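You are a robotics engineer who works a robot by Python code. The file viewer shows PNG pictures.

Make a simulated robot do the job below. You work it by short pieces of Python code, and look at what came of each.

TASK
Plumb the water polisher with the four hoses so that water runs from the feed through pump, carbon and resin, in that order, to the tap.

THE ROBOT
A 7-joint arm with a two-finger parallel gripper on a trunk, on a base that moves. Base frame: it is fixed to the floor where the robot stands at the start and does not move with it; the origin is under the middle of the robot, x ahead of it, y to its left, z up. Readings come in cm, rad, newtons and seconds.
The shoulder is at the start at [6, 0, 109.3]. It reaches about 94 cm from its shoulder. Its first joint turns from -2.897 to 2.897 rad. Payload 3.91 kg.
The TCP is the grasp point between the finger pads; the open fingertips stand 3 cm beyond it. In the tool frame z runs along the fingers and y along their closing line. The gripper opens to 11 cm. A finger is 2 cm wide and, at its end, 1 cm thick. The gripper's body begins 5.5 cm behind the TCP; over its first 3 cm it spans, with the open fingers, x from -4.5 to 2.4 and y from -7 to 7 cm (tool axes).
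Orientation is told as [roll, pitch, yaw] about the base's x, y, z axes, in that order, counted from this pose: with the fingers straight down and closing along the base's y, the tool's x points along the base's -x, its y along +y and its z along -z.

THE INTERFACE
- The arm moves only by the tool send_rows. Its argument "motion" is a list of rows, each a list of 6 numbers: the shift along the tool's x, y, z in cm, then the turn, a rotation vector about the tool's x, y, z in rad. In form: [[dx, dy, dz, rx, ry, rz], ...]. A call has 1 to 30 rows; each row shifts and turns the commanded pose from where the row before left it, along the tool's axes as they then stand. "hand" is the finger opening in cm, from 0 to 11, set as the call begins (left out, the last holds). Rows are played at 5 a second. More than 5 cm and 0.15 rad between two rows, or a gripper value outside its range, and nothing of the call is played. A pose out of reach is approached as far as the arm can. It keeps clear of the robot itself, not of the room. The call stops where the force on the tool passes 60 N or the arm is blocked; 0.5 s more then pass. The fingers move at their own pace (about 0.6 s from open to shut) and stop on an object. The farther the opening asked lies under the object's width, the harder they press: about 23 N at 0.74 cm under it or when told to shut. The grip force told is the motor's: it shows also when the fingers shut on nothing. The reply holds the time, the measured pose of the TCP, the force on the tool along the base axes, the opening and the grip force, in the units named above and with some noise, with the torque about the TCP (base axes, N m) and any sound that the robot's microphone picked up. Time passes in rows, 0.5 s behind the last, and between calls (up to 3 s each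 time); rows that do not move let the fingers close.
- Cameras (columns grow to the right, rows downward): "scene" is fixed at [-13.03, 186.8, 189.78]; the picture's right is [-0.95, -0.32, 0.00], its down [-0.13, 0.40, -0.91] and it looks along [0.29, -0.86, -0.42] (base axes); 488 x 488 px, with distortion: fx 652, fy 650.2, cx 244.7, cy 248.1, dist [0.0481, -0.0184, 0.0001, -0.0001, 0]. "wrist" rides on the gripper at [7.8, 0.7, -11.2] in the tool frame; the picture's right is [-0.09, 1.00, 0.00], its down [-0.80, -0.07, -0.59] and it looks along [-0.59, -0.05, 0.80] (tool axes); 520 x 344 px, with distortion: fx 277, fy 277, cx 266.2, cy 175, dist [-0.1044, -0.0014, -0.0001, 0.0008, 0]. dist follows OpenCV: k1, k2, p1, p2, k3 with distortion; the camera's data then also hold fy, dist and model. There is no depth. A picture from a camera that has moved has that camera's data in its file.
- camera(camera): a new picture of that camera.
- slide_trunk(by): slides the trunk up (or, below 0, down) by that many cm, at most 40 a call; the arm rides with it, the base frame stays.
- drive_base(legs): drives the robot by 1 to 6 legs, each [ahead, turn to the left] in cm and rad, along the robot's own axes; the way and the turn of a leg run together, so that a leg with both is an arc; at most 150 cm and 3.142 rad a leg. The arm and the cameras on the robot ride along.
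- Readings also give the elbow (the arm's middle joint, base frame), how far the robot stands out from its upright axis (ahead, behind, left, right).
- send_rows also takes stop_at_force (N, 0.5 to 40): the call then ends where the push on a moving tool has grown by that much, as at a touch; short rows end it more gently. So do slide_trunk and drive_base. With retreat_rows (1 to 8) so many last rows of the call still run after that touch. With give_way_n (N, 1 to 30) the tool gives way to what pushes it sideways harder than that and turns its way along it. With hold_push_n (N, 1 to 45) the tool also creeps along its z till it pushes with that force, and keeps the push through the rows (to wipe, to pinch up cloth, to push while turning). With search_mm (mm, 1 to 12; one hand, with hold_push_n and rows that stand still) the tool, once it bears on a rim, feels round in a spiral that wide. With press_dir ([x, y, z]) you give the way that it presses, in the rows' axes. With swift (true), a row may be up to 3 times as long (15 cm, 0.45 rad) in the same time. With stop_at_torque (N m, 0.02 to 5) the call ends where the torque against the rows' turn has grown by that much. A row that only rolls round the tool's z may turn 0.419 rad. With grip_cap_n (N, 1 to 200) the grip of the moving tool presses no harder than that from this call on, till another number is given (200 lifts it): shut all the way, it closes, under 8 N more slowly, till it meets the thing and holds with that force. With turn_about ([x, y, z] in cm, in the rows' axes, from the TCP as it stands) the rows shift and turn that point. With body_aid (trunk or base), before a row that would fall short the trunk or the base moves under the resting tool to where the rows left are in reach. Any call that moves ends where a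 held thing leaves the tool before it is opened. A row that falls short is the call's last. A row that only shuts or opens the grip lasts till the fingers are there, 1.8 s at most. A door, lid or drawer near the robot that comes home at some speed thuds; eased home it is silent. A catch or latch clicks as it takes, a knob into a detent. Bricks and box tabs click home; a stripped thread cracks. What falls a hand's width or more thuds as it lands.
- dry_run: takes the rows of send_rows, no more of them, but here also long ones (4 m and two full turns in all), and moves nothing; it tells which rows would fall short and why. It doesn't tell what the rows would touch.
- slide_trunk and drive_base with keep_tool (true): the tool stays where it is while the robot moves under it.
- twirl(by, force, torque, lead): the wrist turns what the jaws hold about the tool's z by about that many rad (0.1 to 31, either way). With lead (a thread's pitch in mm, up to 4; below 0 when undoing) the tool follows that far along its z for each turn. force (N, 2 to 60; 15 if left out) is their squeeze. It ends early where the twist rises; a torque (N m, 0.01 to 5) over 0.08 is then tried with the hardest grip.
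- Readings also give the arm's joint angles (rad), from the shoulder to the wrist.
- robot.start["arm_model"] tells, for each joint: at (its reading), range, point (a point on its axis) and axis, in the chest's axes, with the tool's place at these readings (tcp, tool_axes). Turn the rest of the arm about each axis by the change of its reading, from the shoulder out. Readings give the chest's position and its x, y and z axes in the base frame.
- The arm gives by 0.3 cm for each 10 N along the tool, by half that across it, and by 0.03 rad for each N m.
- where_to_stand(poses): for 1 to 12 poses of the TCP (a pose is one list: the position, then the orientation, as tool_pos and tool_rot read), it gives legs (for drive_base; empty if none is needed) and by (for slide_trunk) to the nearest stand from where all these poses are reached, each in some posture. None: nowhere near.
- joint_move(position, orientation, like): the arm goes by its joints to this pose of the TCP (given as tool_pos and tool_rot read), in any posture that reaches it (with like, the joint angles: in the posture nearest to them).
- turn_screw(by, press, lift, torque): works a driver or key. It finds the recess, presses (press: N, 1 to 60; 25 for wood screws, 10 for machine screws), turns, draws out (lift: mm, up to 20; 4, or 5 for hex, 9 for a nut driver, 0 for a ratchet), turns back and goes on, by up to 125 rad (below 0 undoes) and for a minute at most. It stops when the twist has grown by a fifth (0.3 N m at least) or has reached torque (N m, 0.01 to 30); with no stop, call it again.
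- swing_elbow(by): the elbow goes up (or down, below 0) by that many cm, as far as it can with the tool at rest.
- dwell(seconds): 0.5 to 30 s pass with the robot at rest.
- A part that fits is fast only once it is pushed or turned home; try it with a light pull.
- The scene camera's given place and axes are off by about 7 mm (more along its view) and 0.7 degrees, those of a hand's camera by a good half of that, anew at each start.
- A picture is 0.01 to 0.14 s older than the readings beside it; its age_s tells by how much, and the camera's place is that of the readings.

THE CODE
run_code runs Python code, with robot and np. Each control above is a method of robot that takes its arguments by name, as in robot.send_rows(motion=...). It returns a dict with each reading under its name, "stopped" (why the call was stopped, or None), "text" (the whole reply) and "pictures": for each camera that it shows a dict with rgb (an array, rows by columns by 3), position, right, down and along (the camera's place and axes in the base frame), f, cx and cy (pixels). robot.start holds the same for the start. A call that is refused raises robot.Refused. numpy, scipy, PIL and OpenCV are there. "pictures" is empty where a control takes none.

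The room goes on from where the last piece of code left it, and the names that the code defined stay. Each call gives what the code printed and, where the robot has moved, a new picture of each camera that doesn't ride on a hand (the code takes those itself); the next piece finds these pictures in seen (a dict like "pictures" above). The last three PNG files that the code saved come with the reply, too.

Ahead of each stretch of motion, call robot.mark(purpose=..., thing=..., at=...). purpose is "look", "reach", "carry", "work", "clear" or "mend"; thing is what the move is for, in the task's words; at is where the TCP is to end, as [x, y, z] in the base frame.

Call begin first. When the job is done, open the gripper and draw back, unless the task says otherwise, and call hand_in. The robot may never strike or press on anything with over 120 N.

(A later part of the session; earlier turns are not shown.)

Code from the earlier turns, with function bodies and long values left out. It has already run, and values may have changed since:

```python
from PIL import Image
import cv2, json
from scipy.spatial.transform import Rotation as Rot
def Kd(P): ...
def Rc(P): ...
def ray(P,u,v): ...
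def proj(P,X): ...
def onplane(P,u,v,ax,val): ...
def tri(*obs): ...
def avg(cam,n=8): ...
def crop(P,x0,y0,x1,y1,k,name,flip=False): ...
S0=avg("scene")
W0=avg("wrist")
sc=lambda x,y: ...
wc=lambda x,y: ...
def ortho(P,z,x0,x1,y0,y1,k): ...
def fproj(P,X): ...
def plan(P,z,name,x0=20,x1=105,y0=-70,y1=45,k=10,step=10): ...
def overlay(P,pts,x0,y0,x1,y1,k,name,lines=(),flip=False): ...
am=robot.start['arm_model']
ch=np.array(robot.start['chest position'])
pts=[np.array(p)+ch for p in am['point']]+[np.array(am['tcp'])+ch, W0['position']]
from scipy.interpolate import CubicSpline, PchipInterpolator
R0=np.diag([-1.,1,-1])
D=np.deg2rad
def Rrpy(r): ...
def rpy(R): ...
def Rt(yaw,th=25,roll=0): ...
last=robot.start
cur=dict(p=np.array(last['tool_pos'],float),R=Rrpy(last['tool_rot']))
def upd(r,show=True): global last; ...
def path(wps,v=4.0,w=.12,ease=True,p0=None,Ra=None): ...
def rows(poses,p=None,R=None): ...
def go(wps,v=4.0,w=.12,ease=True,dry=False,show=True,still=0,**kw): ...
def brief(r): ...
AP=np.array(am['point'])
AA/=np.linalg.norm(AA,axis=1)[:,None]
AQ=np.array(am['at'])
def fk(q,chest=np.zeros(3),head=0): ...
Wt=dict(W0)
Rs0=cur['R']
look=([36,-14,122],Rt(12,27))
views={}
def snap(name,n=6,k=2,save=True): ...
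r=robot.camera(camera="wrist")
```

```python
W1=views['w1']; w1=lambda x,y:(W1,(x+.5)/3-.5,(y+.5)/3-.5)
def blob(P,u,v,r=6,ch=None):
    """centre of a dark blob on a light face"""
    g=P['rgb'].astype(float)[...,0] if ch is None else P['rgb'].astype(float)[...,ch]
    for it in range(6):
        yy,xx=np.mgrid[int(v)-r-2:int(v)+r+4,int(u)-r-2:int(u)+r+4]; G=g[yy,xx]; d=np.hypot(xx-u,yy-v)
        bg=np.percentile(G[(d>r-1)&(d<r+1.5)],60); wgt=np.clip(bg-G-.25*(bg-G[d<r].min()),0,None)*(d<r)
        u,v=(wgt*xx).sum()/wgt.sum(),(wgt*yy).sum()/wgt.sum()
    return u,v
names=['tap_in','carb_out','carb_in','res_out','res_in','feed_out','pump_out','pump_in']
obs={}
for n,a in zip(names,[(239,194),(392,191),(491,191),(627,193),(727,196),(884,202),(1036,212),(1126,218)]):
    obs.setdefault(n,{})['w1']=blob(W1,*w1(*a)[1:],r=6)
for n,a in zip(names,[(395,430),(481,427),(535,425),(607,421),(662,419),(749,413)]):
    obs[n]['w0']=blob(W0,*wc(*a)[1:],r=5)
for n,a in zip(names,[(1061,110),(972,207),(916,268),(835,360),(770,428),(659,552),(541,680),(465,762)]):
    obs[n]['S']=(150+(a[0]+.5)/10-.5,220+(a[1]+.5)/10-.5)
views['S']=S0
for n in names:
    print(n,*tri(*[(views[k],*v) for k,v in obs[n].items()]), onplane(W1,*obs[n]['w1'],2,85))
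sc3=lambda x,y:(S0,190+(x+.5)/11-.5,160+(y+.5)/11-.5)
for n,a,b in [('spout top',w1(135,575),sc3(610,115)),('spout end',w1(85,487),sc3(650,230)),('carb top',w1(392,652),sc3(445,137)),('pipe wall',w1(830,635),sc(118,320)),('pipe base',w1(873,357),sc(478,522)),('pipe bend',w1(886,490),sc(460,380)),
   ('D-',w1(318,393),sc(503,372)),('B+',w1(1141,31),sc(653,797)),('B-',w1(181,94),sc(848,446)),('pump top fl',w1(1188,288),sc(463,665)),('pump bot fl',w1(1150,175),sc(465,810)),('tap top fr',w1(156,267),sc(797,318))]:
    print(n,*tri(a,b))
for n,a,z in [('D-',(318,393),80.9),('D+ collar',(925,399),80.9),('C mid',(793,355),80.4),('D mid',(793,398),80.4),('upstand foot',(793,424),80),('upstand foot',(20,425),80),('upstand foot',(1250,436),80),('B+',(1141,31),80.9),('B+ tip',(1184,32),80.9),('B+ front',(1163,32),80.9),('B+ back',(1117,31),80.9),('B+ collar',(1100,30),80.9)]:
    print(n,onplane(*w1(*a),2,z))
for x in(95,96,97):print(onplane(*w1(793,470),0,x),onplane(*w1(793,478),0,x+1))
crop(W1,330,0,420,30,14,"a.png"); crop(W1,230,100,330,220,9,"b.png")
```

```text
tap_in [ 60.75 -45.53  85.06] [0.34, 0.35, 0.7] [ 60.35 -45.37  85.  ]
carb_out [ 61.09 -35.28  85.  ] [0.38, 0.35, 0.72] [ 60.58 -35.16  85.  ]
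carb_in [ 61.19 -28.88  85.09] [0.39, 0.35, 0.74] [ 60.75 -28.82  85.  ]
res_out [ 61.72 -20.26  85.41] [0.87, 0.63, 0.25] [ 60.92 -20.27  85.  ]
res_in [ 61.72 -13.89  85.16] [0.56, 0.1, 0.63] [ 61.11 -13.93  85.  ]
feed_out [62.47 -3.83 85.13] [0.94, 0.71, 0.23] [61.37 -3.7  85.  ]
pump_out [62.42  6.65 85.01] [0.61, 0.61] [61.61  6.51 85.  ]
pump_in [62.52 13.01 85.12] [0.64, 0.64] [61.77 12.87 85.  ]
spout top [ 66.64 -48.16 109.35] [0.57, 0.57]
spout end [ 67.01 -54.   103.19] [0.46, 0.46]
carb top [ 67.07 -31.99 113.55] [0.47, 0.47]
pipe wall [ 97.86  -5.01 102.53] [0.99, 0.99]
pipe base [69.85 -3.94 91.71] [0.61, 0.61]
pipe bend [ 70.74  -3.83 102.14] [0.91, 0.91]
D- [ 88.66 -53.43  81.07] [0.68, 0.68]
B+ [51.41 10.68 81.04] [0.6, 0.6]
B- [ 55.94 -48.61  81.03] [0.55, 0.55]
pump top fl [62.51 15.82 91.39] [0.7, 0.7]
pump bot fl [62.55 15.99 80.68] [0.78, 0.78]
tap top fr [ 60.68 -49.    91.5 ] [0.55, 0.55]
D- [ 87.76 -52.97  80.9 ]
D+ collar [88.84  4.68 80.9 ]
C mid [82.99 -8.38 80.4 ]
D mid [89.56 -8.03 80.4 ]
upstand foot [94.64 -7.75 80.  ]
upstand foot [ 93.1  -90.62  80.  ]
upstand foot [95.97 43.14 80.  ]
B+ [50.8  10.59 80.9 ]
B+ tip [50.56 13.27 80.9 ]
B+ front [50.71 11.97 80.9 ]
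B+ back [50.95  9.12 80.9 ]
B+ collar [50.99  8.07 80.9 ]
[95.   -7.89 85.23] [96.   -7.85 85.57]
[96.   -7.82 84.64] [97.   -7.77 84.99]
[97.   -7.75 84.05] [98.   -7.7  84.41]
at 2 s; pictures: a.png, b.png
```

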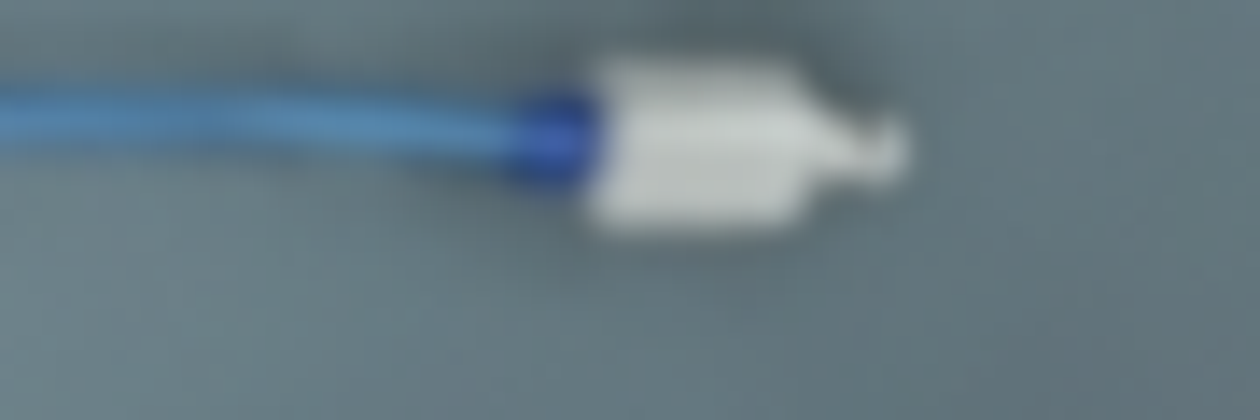

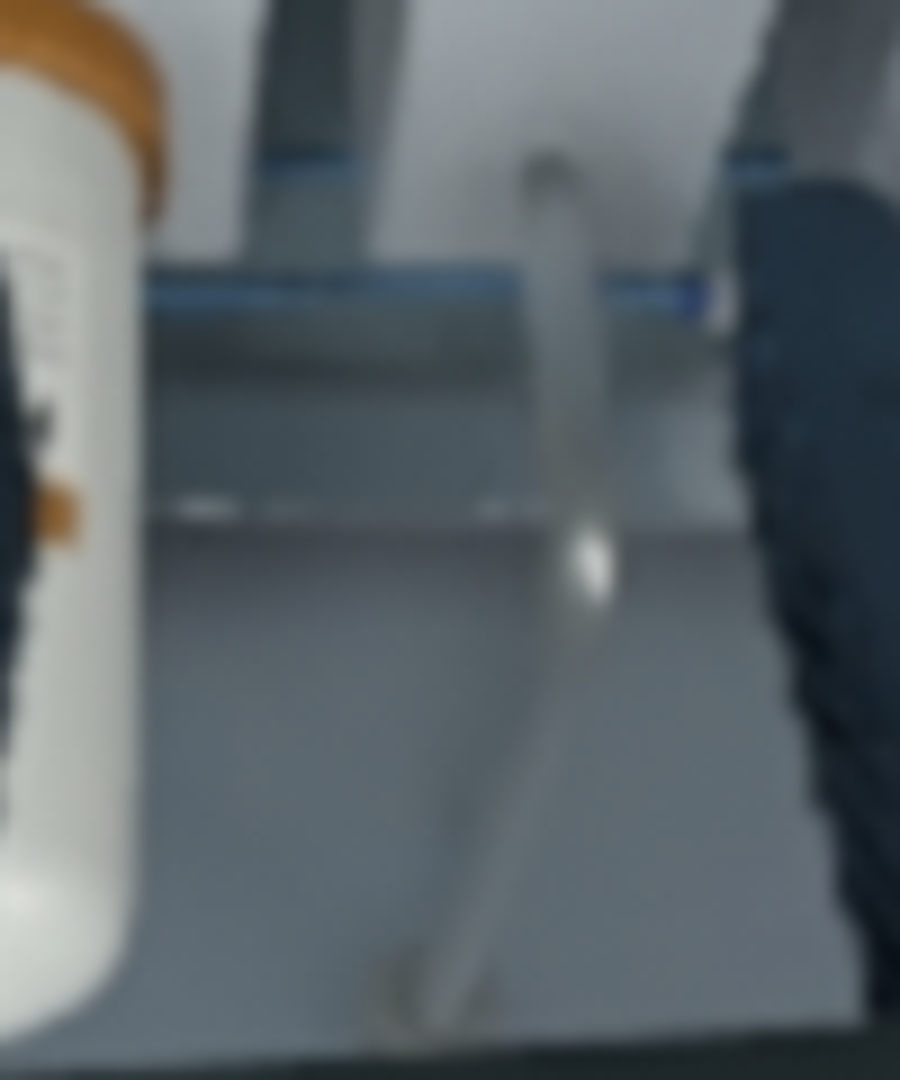

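```python
GZ=2.6
def tcp_for(plug,R,back=0): return np.array(plug,float)-R[:,2]*(GZ+back)
Rg=Rt(95,25); plug=np.array([50.9,10.8,80.9])
go([([45,-1,104],Rt(60,26)),(tcp_for(plug,Rg,4.5),Rg)],hand=4.0)
P=snap('b1',k=3)
```

```text
{'stopped': None, 'time': 5.5, 'tool_pos': [51.15, 7.89, 87.4], 'tool_rot': [0.004, -0.438, 1.656], 'wrist_force': [-0.4, 0.4, -1.0], 'moment': [-0.02, 0.0, 0.0], 'gripper_width': 3.96, 'grasp_force': 0.0, 'joint angles': [-0.197, 0.726, -0.267, 1.99, 0.977, 0.768, -2.499], 'elbow': [33.74, 4.26, 135.43], "joints allow a turn about the tool's z of": [5.76, -2.269], 'trunk travel left (down, up)': [-53.8, 7.2], 'robot x, y, heading': [-0.22, -0.39, 0.002], 'chest position': [0.01, -0.15, 109.4]}
  aim [51.16  7.81 87.33] err [-0.01  0.08  0.07] rot err [ 0.08  0.22 -0.02]
at 5 s; pictures: scene, w.png
```

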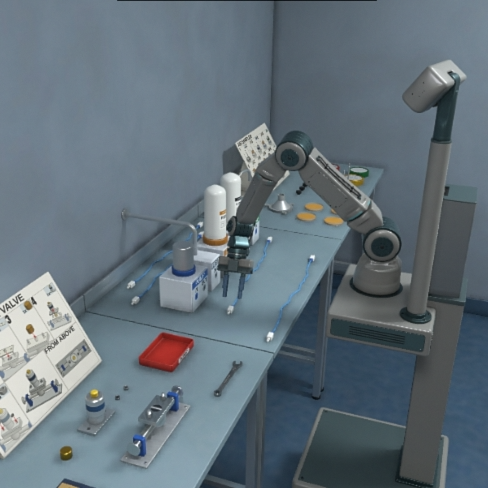

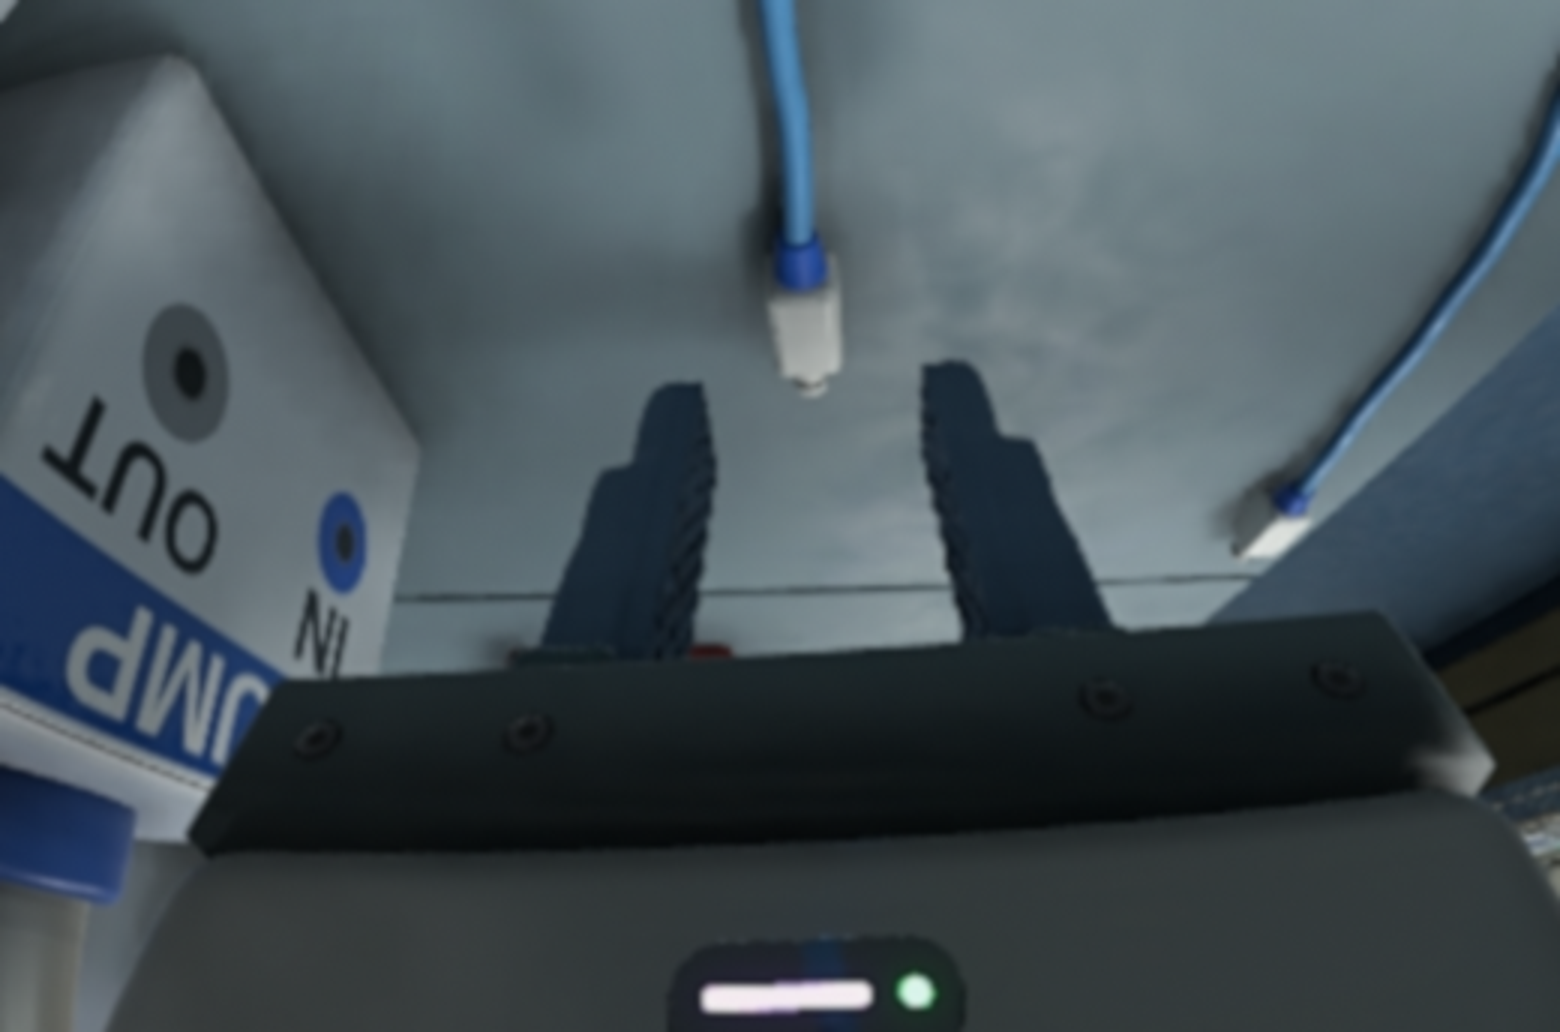

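```python
for k in['w0','w1','b1']:
    P=views[k]; print(k,np.round(P['tR'].T@(P['position']-P['tp']),3).tolist(),np.round(Rc(P)@P['tR'],4).tolist())
print(repr(views['b1']['position'].tolist()))
B1=views['b1']
crop(B1,225,60,325,160,11,"a.png")
FY=D(1.5)  # facing of the module row
def face_axes(): return np.array([np.cos(FY),-np.sin(FY),0]),np.array([np.sin(FY),np.cos(FY),0]),np.array([0,0,1.])
def rect(P,c,e1,e2,h1,h2,k):
    a=np.arange(-h1,h1+1e-9,1/k);b=np.arange(-h2,h2+1e-9,1/k);A,B=np.meshgrid(a,b)
    X=c+A[...,None]*e1+B[...,None]*e2
    uv=fproj(P,X.reshape(-1,3)).reshape(A.shape+(2,)).astype(np.float32)
    return cv2.remap(P['rgb'].astype(np.float32),uv[...,0],uv[...,1],cv2.INTER_CUBIC),A,B
def ringfit(P,u,v,xf,mask=None,r0=1.1):
    """pixel of a port ring's centre, from its outer edge on the face plane"""
    n,ey,ez=face_axes(); c=onplane(P,u,v,0,xf)
    for it in range(4):
        ang=np.linspace(0,2*np.pi,72,endpoint=False); rr=np.linspace(r0-.4,r0+.4,41)
        if mask is not None: ang=ang[mask(np.degrees(ang))]
        X=c+(np.cos(ang)[:,None,None]*ey+np.sin(ang)[:,None,None]*ez)*rr[None,:,None]
        uv=fproj(P,X.reshape(-1,3)).reshape(len(ang),len(rr),2).astype(np.float32)
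        G=cv2.remap(P['rgb'][...,0].astype(np.float32),uv[...,0],uv[...,1],cv2.INTER_CUBIC)
        dG=np.clip(np.diff(G,axis=1),0,None)**2; rm=(rr[1:]+rr[:-1])/2
        re=(dG*rm).sum(1)/(dG.sum(1)+1e-9); A=np.c_[np.ones(len(ang)),np.cos(ang),np.sin(ang)]; wt=np.ones(len(ang))
        for j in range(5):
            s=np.linalg.lstsq(A*wt[:,None],re*wt,rcond=None)[0]; e=re-A@s; wt=1/np.sqrt(1+(e/.02)**2)
        c=c+s[1]*ey+s[2]*ez
    return tuple(fproj(P,c)[0]),s[0],np.median(abs(e))
xf0={n:61.3+np.tan(FY)*y for n,y in zip(names,[-45.5,-35.3,-28.9,-20.3,-13.9,-3.7,6.5,12.9])}
for n in names:
    o=ringfit(W1,*obs[n]['w1'],xf0[n]); print(n,np.round(obs[n]['w1'],2),np.round(o[0],2),o[1:])
for n,a in [('pump_out',(186,372)),('pump_in',(342,542))]:
    o=ringfit(B1,(a[0]+.5)/3-.5,(a[1]+.5)/3-.5,xf0[n]); print(n,o); obs[n]['b1']=o[0]
crop(B1,30,85,140,210,9,"b.png")
```

```text
w0 [7.839, 0.802, -11.136] [[-0.0887, 0.996, 0.0025], [-0.8015, -0.0699, -0.594], [-0.5915, -0.0547, 0.8045]]
w1 [7.911, 0.562, -11.03] [[-0.0879, 0.9961, -0.0001], [-0.801, -0.0708, -0.5945], [-0.5922, -0.0521, 0.8041]]
b1 [7.947, 0.548, -11.063] [[-0.0871, 0.9962, 0.0012], [-0.8005, -0.0693, -0.5952], [-0.5929, -0.0528, 0.8035]]
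[51.65999999999999, -4.0, 94.05]
tap_in [79.26 64.58] [79.33 64.52] (np.float64(1.0861244409585318), np.float64(0.01537805106535084))
carb_out [130.25  63.42] [130.33  63.65] (np.float64(1.0533809270519094), np.float64(0.03943665893935011))
carb_in [163.28  63.45] [163.31  63.48] (np.float64(1.1013699624870419), np.float64(0.019633895657359957))
res_out [208.41  63.96] [208.41  64.15] (np.float64(1.0723913515279213), np.float64(0.014131316226307478))
res_in [241.83  65.06] [241.83  64.98] (np.float64(1.0881984814212178), np.float64(0.015760136900368926))
feed_out [294.63  67.32] [294.45  67.39] (np.float64(1.0578532221059473), np.float64(0.021139114159786088))
pump_out [345.01  70.24] [344.83  70.26] (np.float64(1.0566356830953965), np.float64(0.020968153977767412))
pump_in [374.78  72.41] [374.78  72.38] (np.float64(1.0775499011368375), np.float64(0.01496472552372996))
pump_out ((np.float64(62.337248237366424), np.float64(124.07117383459476)), np.float64(1.1518617760414274), np.float64(0.003205918160966048))
pump_in ((np.float64(114.05693491494591), np.float64(180.53377769530903)), np.float64(1.1436334995607935), np.float64(0.005481692456558496))
at 5 s; pictures: a.png, b.png
```

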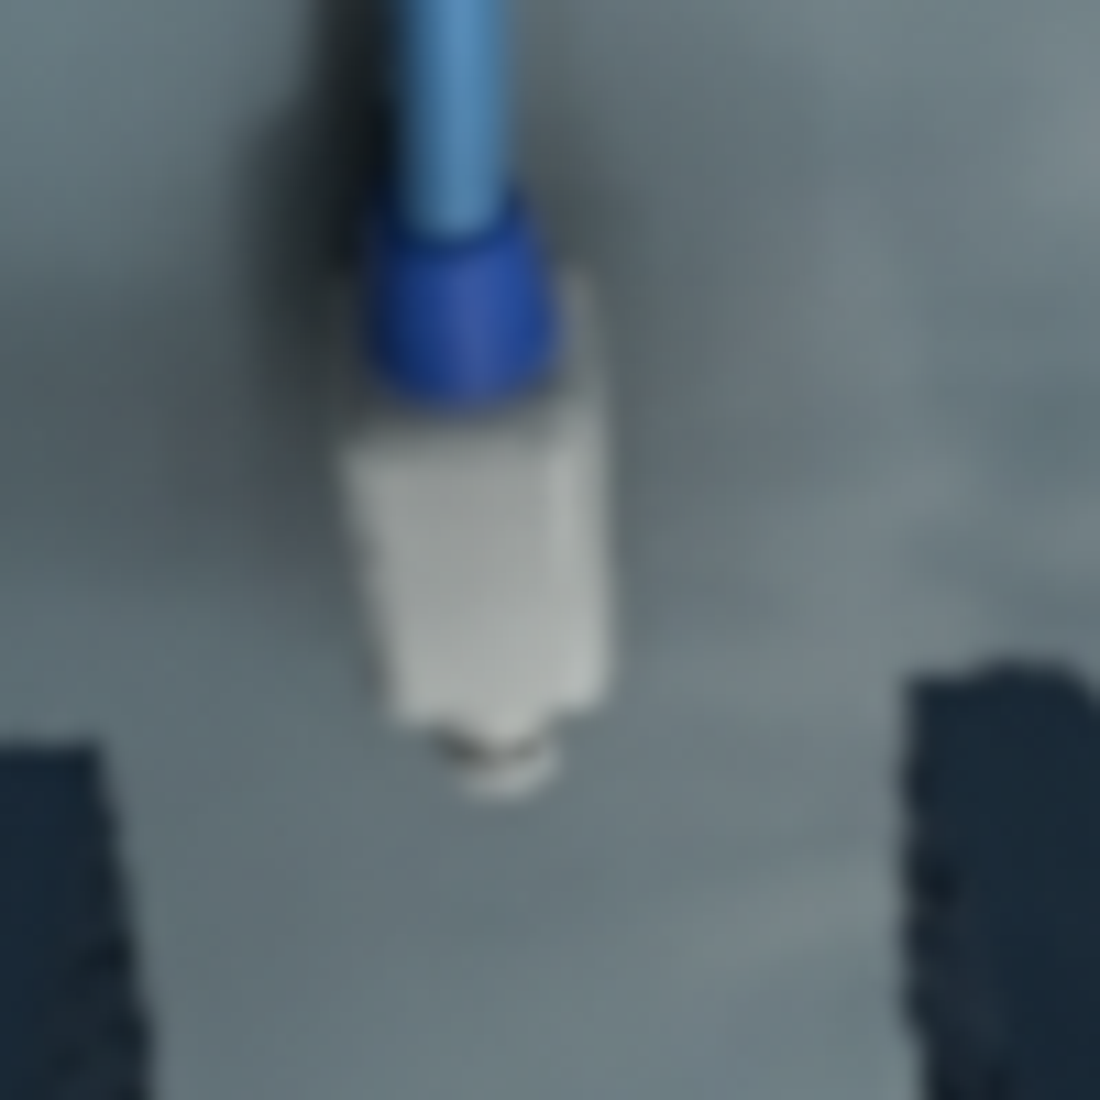

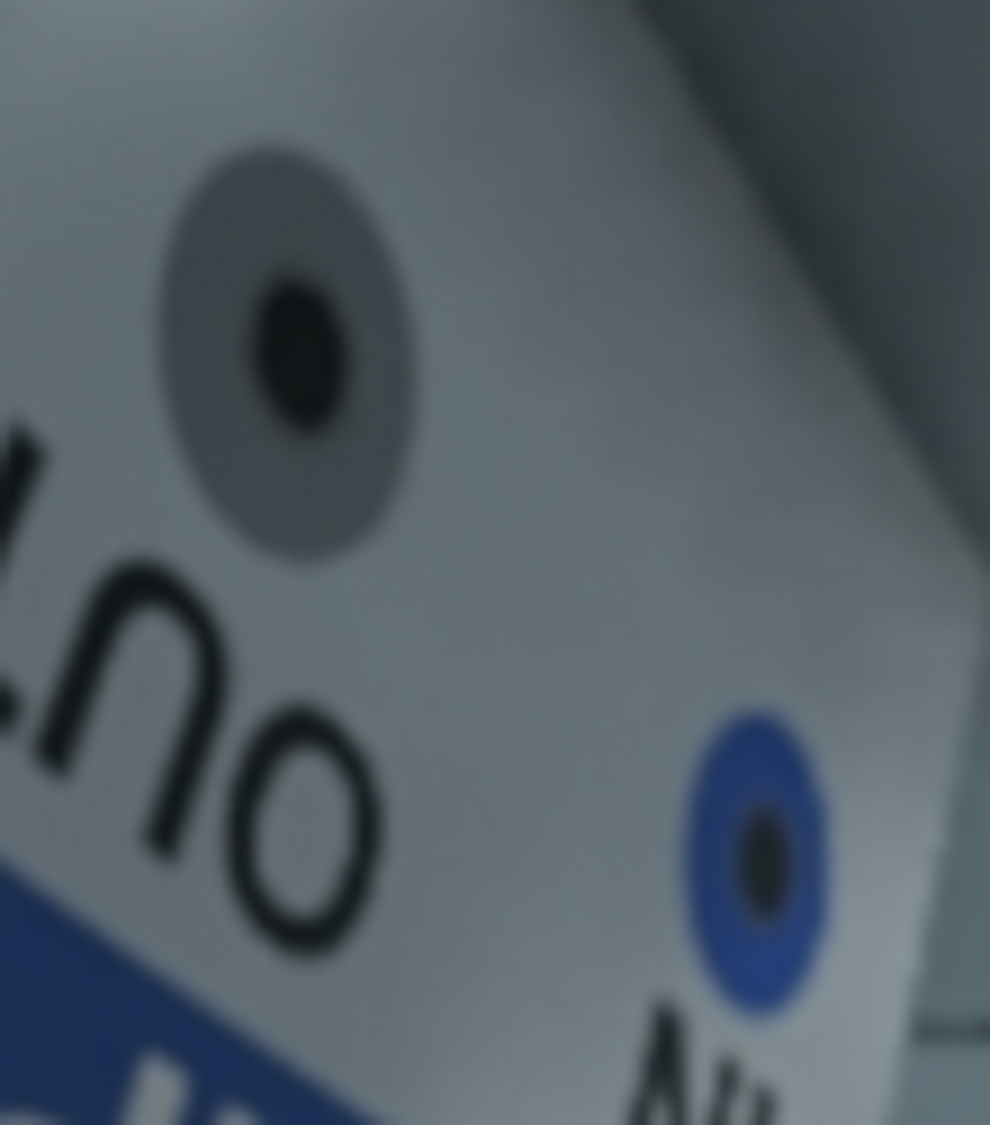

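```python
from scipy.optimize import least_squares
for n in names: obs[n]['w1']=ringfit(W1,*obs[n]['w1'],xf0[n])[0]
for n in ['res_out','res_in','feed_out']: pass
b1=lambda x,y:((x+.5)/3-.5,(y+.5)/3-.5)
ex={ # extra points: name -> view -> pixel, and known height above the bench (or None)
 'B+collar':({'w1':(330+558/14-.5,143/14-.5),'b1':(225+463/11-.5,60+303/11-.5)},None),
 'A+body':({'w0':wc(1013,163)[1:],'b1':b1(1271,527),'S':sc(851,930)[1:]},None),
 'B-body':({'w0':wc(367,378)[1:],'w1':b1(181,94),'S':sc(848,446)[1:]},None),
 'A-body':({'w0':wc(423,208)[1:],'S':sc(1061,540)[1:]},None),
 'carbtop':({'w1':b1(392,652),'S':sc3(445,137)[1:]},None),
 'spoutend':({'w1':b1(85,487),'S':sc3(650,230)[1:]},None),
 'D-body':({'w1':b1(318,393),'S':sc(503,372)[1:]},None),
 'pipebend':({'w1':b1(886,490),'S':sc(460,380)[1:]},None),
}
MP=np.array([7.85,.66,-11.13]); MR=Rot.from_matrix([Rc(views[k])@views[k]['tR'] for k in['w0','w1','b1']]).mean().as_matrix()
def corr(P,d):
    Q=dict(P); R=Rc(P); Q['position']=P['position']+R.T@d[:3]; R2=Rot.from_rotvec(d[3:6]).as_matrix()@R
    Q['right'],Q['down'],Q['along']=R2; return Q
def toolcam(P=None):
    Q=dict(W0); Q['position']=MP.copy(); Q['right'],Q['down'],Q['along']=MR; return Q
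def handpose(P):
    R=Rc(P).T@MR; return P['position']-R@MP,R
fing=[((1,-5.51,3),wc(348,266)[1:]),((1,5.51,3),wc(742,234)[1:]),((1,-1.98,3),(225+101/11-.5,60+745/11-.5)),((1,1.98,3),(225+905/11-.5,60+680/11-.5))]
cal=dict(dw=np.zeros(6),ds=np.zeros(6))
def BA(verbose=True):
    exn=list(ex); vn=[k for k in views if k!='S' and (any(k in o for o in obs.values()) or any(k in e[0] for e in ex.values()))]
    ys0=[-45.5,-35.3,-28.9,-20.3,-13.9,-3.7,6.5,12.9]
    X0=[tri(*[(views[k],*v) for k,v in ex[n][0].items()])[0] for n in exn]
    x0=np.r_[np.zeros(12),61.3,FY,85,ys0,np.ravel(X0),np.zeros(6*len(vn)),0,0]
    def un(x):
        dv={k:x[23+3*len(exn)+6*i:][:6] for i,k in enumerate(vn)}
        C={k:corr(corr(views[k],dv[k]),x[:6]) for k in vn}; C['S']=corr(S0,x[6:12])
        ports={n:np.array([x[12]+np.tan(x[13])*x[15+i],x[15+i],x[14]]) for i,n in enumerate(names)}
        return C,ports,{n:x[23+3*i:26+3*i] for i,n in enumerate(exn)},dv
    def res(x,lab=None):
        C,ports,E,dv=un(x); r=[x[:3]/.35,x[3:6]/D(.4),x[6:9]/.8,x[9:12]/D(.7),[x[-2]/.06,x[-1]/.06]]
        for k in vn: r+=[dv[k][:3]/.03,dv[k][3:]/.001]
        for n in names:
            for k,v in obs[n].items():
                e=fproj(C[k],ports[n])[0]-v; r.append(e/(.6 if k in('S','w0') else .25))
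                if lab is not None: lab.append((n,k,e))
        for n in exn:
            for k,v in ex[n][0].items():
                e=fproj(C[k],E[n])[0]-v; r.append(e/1.)
                if lab is not None: lab.append((n,k,e))
        T=corr(toolcam(),x[:6])
        for X,v in fing:
            X=np.array(X,float)+[x[-2],0,x[-1]]; e=fproj(T,X)[0]-v; r.append(e/1.2)
            if lab is not None: lab.append(('fing','',e))
        return np.concatenate(r)
    s=least_squares(res,x0,loss='soft_l1',x_scale='jac'); lab=[]; res(s.x,lab); C,ports,E,dv=un(s.x)
    cal.update(dw=s.x[:6],ds=s.x[6:12],ports=ports,E=E,fy=s.x[13],C=C)
    sd=np.sqrt(np.diag(np.linalg.inv(s.jac.T@s.jac)))
    print('dw',s.x[:3],np.degrees(s.x[3:6]),'sd',sd[:3],np.degrees(sd[3:6]),'ds',s.x[6:9],np.degrees(s.x[9:12]),'face',s.x[12],np.degrees(s.x[13]),s.x[14],sd[12:15])
    print({n:p for n,p in ports.items()})
    if verbose:
        print(E); print([(a,b,np.round(c,1).tolist()) for a,b,c in lab if np.abs(c).max()>.5])
BA()
print('cam in tool',corr(toolcam(),cal['dw'])['position'])
C=corr(B1,cal['dw'])
print('bench',[onplane(C,*b1(*a),0,cal['ports']['pump_in'][0]+dx) for a,dx in [((418,445),.1),((178,55),-.25)]])
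```

```text
dw [-0.29 -0.12  0.1 ] [ 0.2  -0.13 -0.08] sd [0.08 0.09 0.11] [0.12 0.19 0.13] ds [ 0.53 -0.08  0.42] [ 0.17 -0.04  0.43] face 61.825778498246954 1.497433698933626 84.85967792788173 [0.13 0.   0.16]
{'tap_in': array([ 60.64, -45.51,  84.86]), 'carb_out': array([ 60.9 , -35.3 ,  84.86]), 'carb_in': array([ 61.07, -28.96,  84.86]), 'res_out': array([ 61.29, -20.39,  84.86]), 'res_in': array([ 61.46, -14.03,  84.86]), 'feed_out': array([61.73, -3.82, 84.86]), 'pump_out': array([62.  ,  6.53, 84.86]), 'pump_in': array([62.16, 12.89, 84.86])}
{'B+collar': array([51.26,  8.62, 80.8 ]), 'A+body': array([33.9 , 21.79, 80.75]), 'B-body': array([ 55.78, -48.82,  80.48]), 'A-body': array([ 35.1 , -37.68,  80.41]), 'carbtop': array([ 66.52, -31.8 , 113.27]), 'spoutend': array([ 66.36, -53.39, 103.07]), 'D-body': array([ 88.07, -53.05,  80.89]), 'pipebend': array([ 70.32,  -3.88, 101.61])}
[('res_out', 'w0', [-0.5, -5.8]), ('res_in', 'w0', [-0.5, -1.6]), ('feed_out', 'w0', [1.5, -6.3]), ('A+body', 'w0', [-0.5, -0.1]), ('pipebend', 'w1', [-0.1, 0.6]), ('pipebend', 'S', [0.4, 1.7]), ('fing', '', [-1.3, 0.5]), ('fing', '', [0.9, -0.1]), ('fing', '', [-1.1, 0.1])]
cam in tool [  7.92   0.38 -10.98]
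bench [array([62.26, 15.67, 80.26]), array([61.91,  3.24, 80.53])]
at 5 s; pictures: none, as the robot has not moved
```

```python
obs['res_out']['w0']=(160+719/5-.5,170+203/5-.5); obs['res_in']['w0']=(160+855/5-.5,170+198/5-.5); obs['feed_out']['w0']=(160+1073/5-.5,170+184/5-.5)
BA()
def cv(name): return corr(views[name],cal['dw'])
PL=dict(w=.8,l=1.4,nose=1.4,nr=.35,cl=1.0,cr0=.57,cr1=.45)
def plugR(yaw,pitch=0,roll=0): return (Rot.from_euler('z',D(yaw))*Rot.from_euler('y',-D(pitch))*Rot.from_euler('x',D(roll))).as_matrix()
def pluglines(c,R):
    w,l=PL['w'],PL['l']; L=[]; sq=np.array([[w,w],[w,-w],[-w,-w],[-w,w],[w,w]])
    t=np.linspace(0,2*np.pi,25); ci=np.c_[np.cos(t),np.sin(t)]
    for x in(-l,l): L.append(np.c_[np.full(5,x),sq])
    for s in sq[:4]: L.append(np.array([[-l,*s],[l,*s]]))
    for x,r in[(l+PL['nose'],PL['nr']),(-l,PL['cr0']),(-l-PL['cl'],PL['cr1'])]: L.append(np.c_[np.full(25,x),ci*r])
    return [np.array(c)+a@R.T for a in L]
def showplug(P,c,R,name,h=40,k=12,extra=()):
    u,v=np.round(fproj(P,np.array(c,float))[0]).astype(int)
    overlay(P,[],max(0,u-h),max(0,v-h),min(P['rgb'].shape[1],u+h),min(P['rgb'].shape[0],v+h),k,name,pluglines(c,R)+list(extra))
C=cv('b1'); px=lambda x,y:(225+x/11-.5,60+y/11-.5)
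for n,a,z in [('top rear L',(340,448),81.6),('top rear R',(600,425),81.6),('top front L',(395,725),81.6),('top front R',(612,705),81.6),('nose tip',(500,795),81.1),('collar rear top',(460,243),81.2),('collar front top',(468,410),81.35)]:
    print(n,onplane(C,*px(*a),2,z))
showplug(C,[51.0,10.55,80.8],plugR(96),'a.png'); showplug(cv('w1'),[51.0,10.55,80.8],plugR(96),'b.png',h=22,k=20)
```

```text
dw [-0.3  -0.12  0.08] [ 0.24 -0.15 -0.13] sd [0.08 0.09 0.11] [0.11 0.18 0.13] ds [ 0.42 -0.12  0.42] [ 0.19 -0.06  0.47] face 61.86043006783676 1.5191656398069602 84.83875075468582 [0.13 0.   0.15]
{'tap_in': array([ 60.65, -45.5 ,  84.84]), 'carb_out': array([ 60.92, -35.3 ,  84.84]), 'carb_in': array([ 61.09, -28.95,  84.84]), 'res_out': array([ 61.32, -20.39,  84.84]), 'res_in': array([ 61.49, -14.02,  84.84]), 'feed_out': array([61.76, -3.76, 84.84]), 'pump_out': array([62.03,  6.56, 84.84]), 'pump_in': array([62.2 , 12.94, 84.84])}
{'B+collar': array([51.26,  8.64, 80.8 ]), 'A+body': array([33.94, 21.76, 80.82]), 'B-body': array([ 55.81, -48.82,  80.46]), 'A-body': array([ 35.15, -37.66,  80.43]), 'carbtop': array([ 66.6 , -31.84, 113.25]), 'spoutend': array([ 66.45, -53.47, 103.01]), 'D-body': array([ 88.12, -53.06,  80.85]), 'pipebend': array([ 70.36,  -3.86, 101.61])}
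[('tap_in', 'w0', [0.6, 0.1]), ('A+body', 'w0', [-0.7, -0.5]), ('pipebend', 'w1', [-0.1, 0.6]), ('pipebend', 'S', [0.4, 1.6]), ('fing', '', [-1.4, 0.3]), ('fing', '', [1.0, -0.2]), ('fing', '', [-1.1, 0.0])]
top rear L [51.99  8.98 81.6 ]
top rear R [50.51  8.85 81.6 ]
top front L [51.7  11.51 81.6 ]
top front R [50.31 11.37 81.6 ]
nose tip [50.97 12.95 81.1 ]
collar rear top [51.3   7.83 81.2 ]
collar front top [51.25  8.96 81.35]
at 5 s; pictures: a.png, b.png
```

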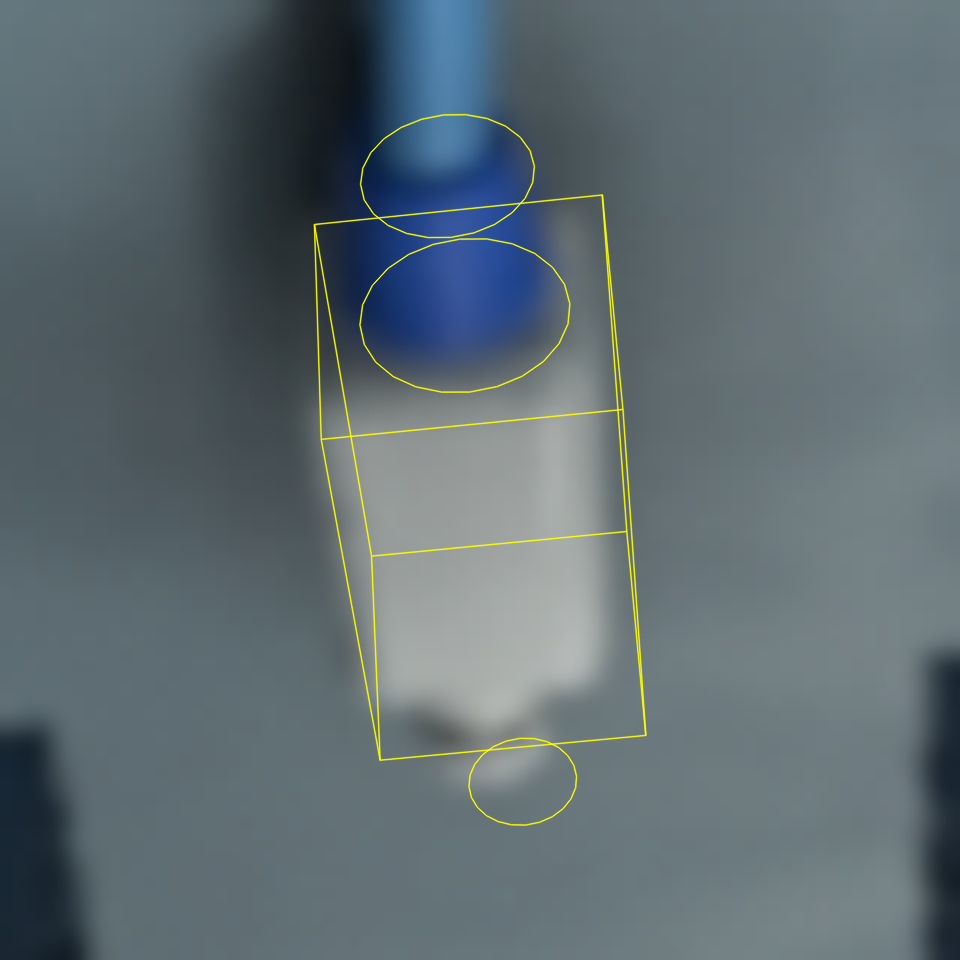

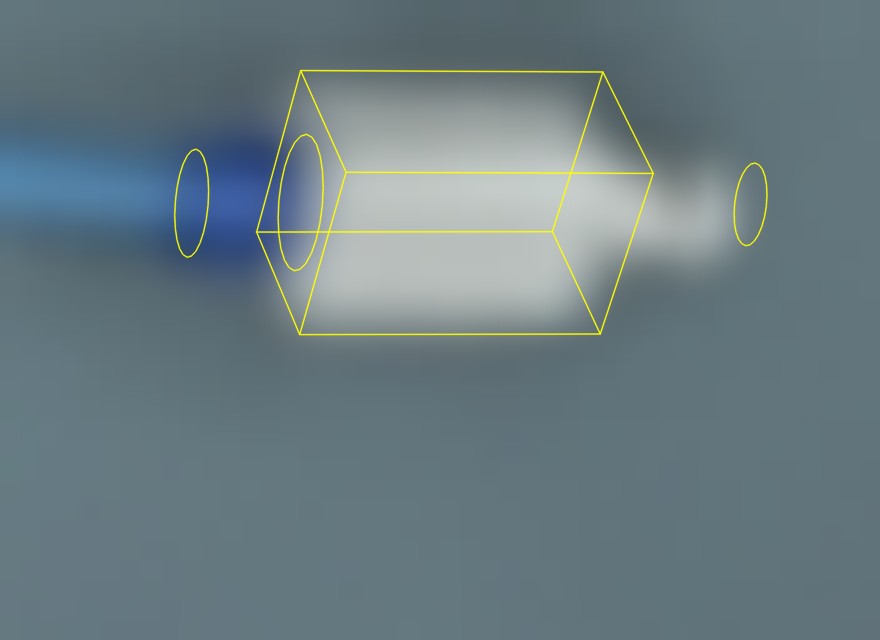

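```python
PL.update(w=.75,l=1.3,nose=1.35,nr=.33,cl=1.0,cr0=.52,cr1=.42)
ZT=80.0
def sync(P=None):
    """take the hand's pose from the camera's place (less noisy than one reading)"""
    P=P or robot.camera(camera="wrist")['pictures']['wrist']
    cur['p'],cur['R']=handpose(P); return cur['p']
def grasp_pose(c,yaw,th=25,roll=0,clear=.12,back=.2,opening=3.):
    R=Rt(yaw,th,roll); a=np.array([np.cos(D(yaw)),np.sin(D(yaw)),0]); c=np.array(c,float)-a*back
    cor=np.array([[sx,sy*(opening/2+.6),3] for sx in(-1,1) for sy in(-1,1)])
    low=(cor@R.T)[:,2].min(); s=(ZT+clear-low-c[2])/(-R[2,2])
    return c-R[:,2]*s,R
print(sync(B1),last['tool_pos'])
pg,Rg=grasp_pose([51.13,10.35,80.77],96); print(pg)
robot.mark(purpose="reach",thing="left plug of the first hose",at=pg.tolist())
go([(pg,Rg)],v=1.0,hand=3.2,stop_at_force=4,still=2)
P=snap('b2',k=3); print(sync(P))
```

```text
[51.26  7.84 87.31] [51.15, 7.89, 87.4]
[51.27  9.   83.26]
{'stopped': None, 'time': 7.9, 'tool_pos': [51.11, 8.98, 83.41], 'tool_rot': [-0.005, -0.442, 1.677], 'wrist_force': [-0.1, 0.6, 0.1], 'mean force': [-0.29, 0.11, -0.19], 'moment': [0.03, -0.02, 0.0], 'gripper_width': 3.17, 'grasp_force': 0.1, 'joint angles': [-0.185, 0.815, -0.22, 1.974, 1.059, 0.705, -2.59], 'elbow': [35.95, 4.72, 132.77], "joints allow a turn about the tool's z of": [5.76, -2.269], 'trunk travel left (down, up)': [-53.8, 7.2], 'robot x, y, heading': [-0.22, -0.39, 0.002], 'chest position': [0.03, -0.14, 109.4]}
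  aim [51.27  9.   83.26] err [-0.16 -0.02  0.15] rot err [ 0.35 -0.22 -0.04]
[51.13  9.13 83.27]
at 8 s; pictures: scene, w.png
```

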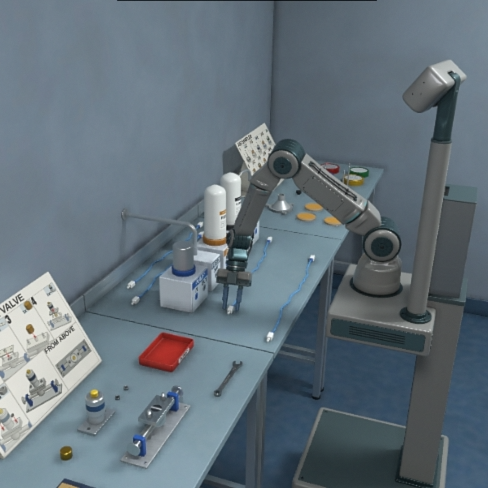

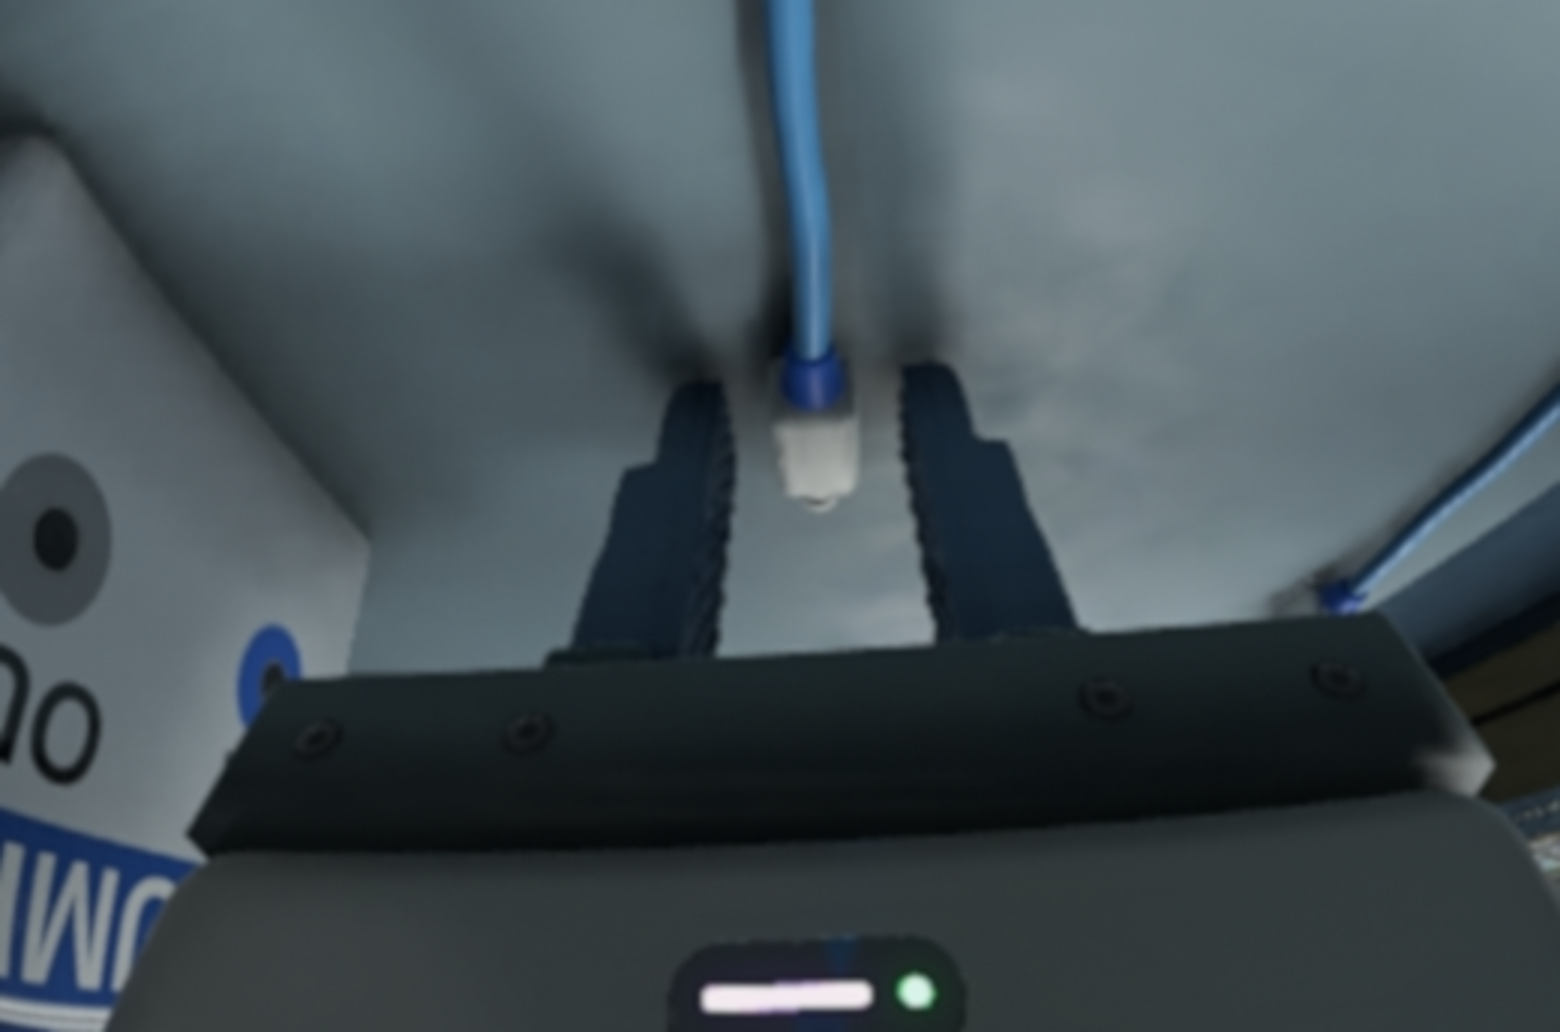

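```python
showplug(cv('b2'),[51.13,10.35,80.77],plugR(96),'b.png')
r=robot.send_rows(motion=[[0]*6],hand=0); upd(r,False); brief(r)
P=snap('b3',k=3); print(sync(P))
showplug(cv('b3'),[51.13,10.35,80.77],plugR(96),'a.png')
```

```text
{'stopped': None, 'time': 8.5, 'tool_pos': [51.11, 9.0, 83.39], 'tool_rot': [-0.005, -0.442, 1.677], 'wrist_force': [-0.2, 0.5, -0.4], 'mean force': [-0.02, -0.08, -0.5], 'moment': [0.01, 0.03, 0.04], 'gripper_width': 1.52, 'grasp_force': 23.1, 'joint angles': [-0.185, 0.815, -0.22, 1.974, 1.059, 0.705, -2.59], 'elbow': [35.89, 4.64, 132.74], "joints allow a turn about the tool's z of": [5.76, -2.269], 'trunk travel left (down, up)': [-53.8, 7.2], 'robot x, y, heading': [-0.22, -0.39, 0.002], 'chest position': [0.03, -0.14, 109.4]}
[51.13  9.15 83.25]
at 9 s; pictures: scene, b.png, w.png, a.png
```

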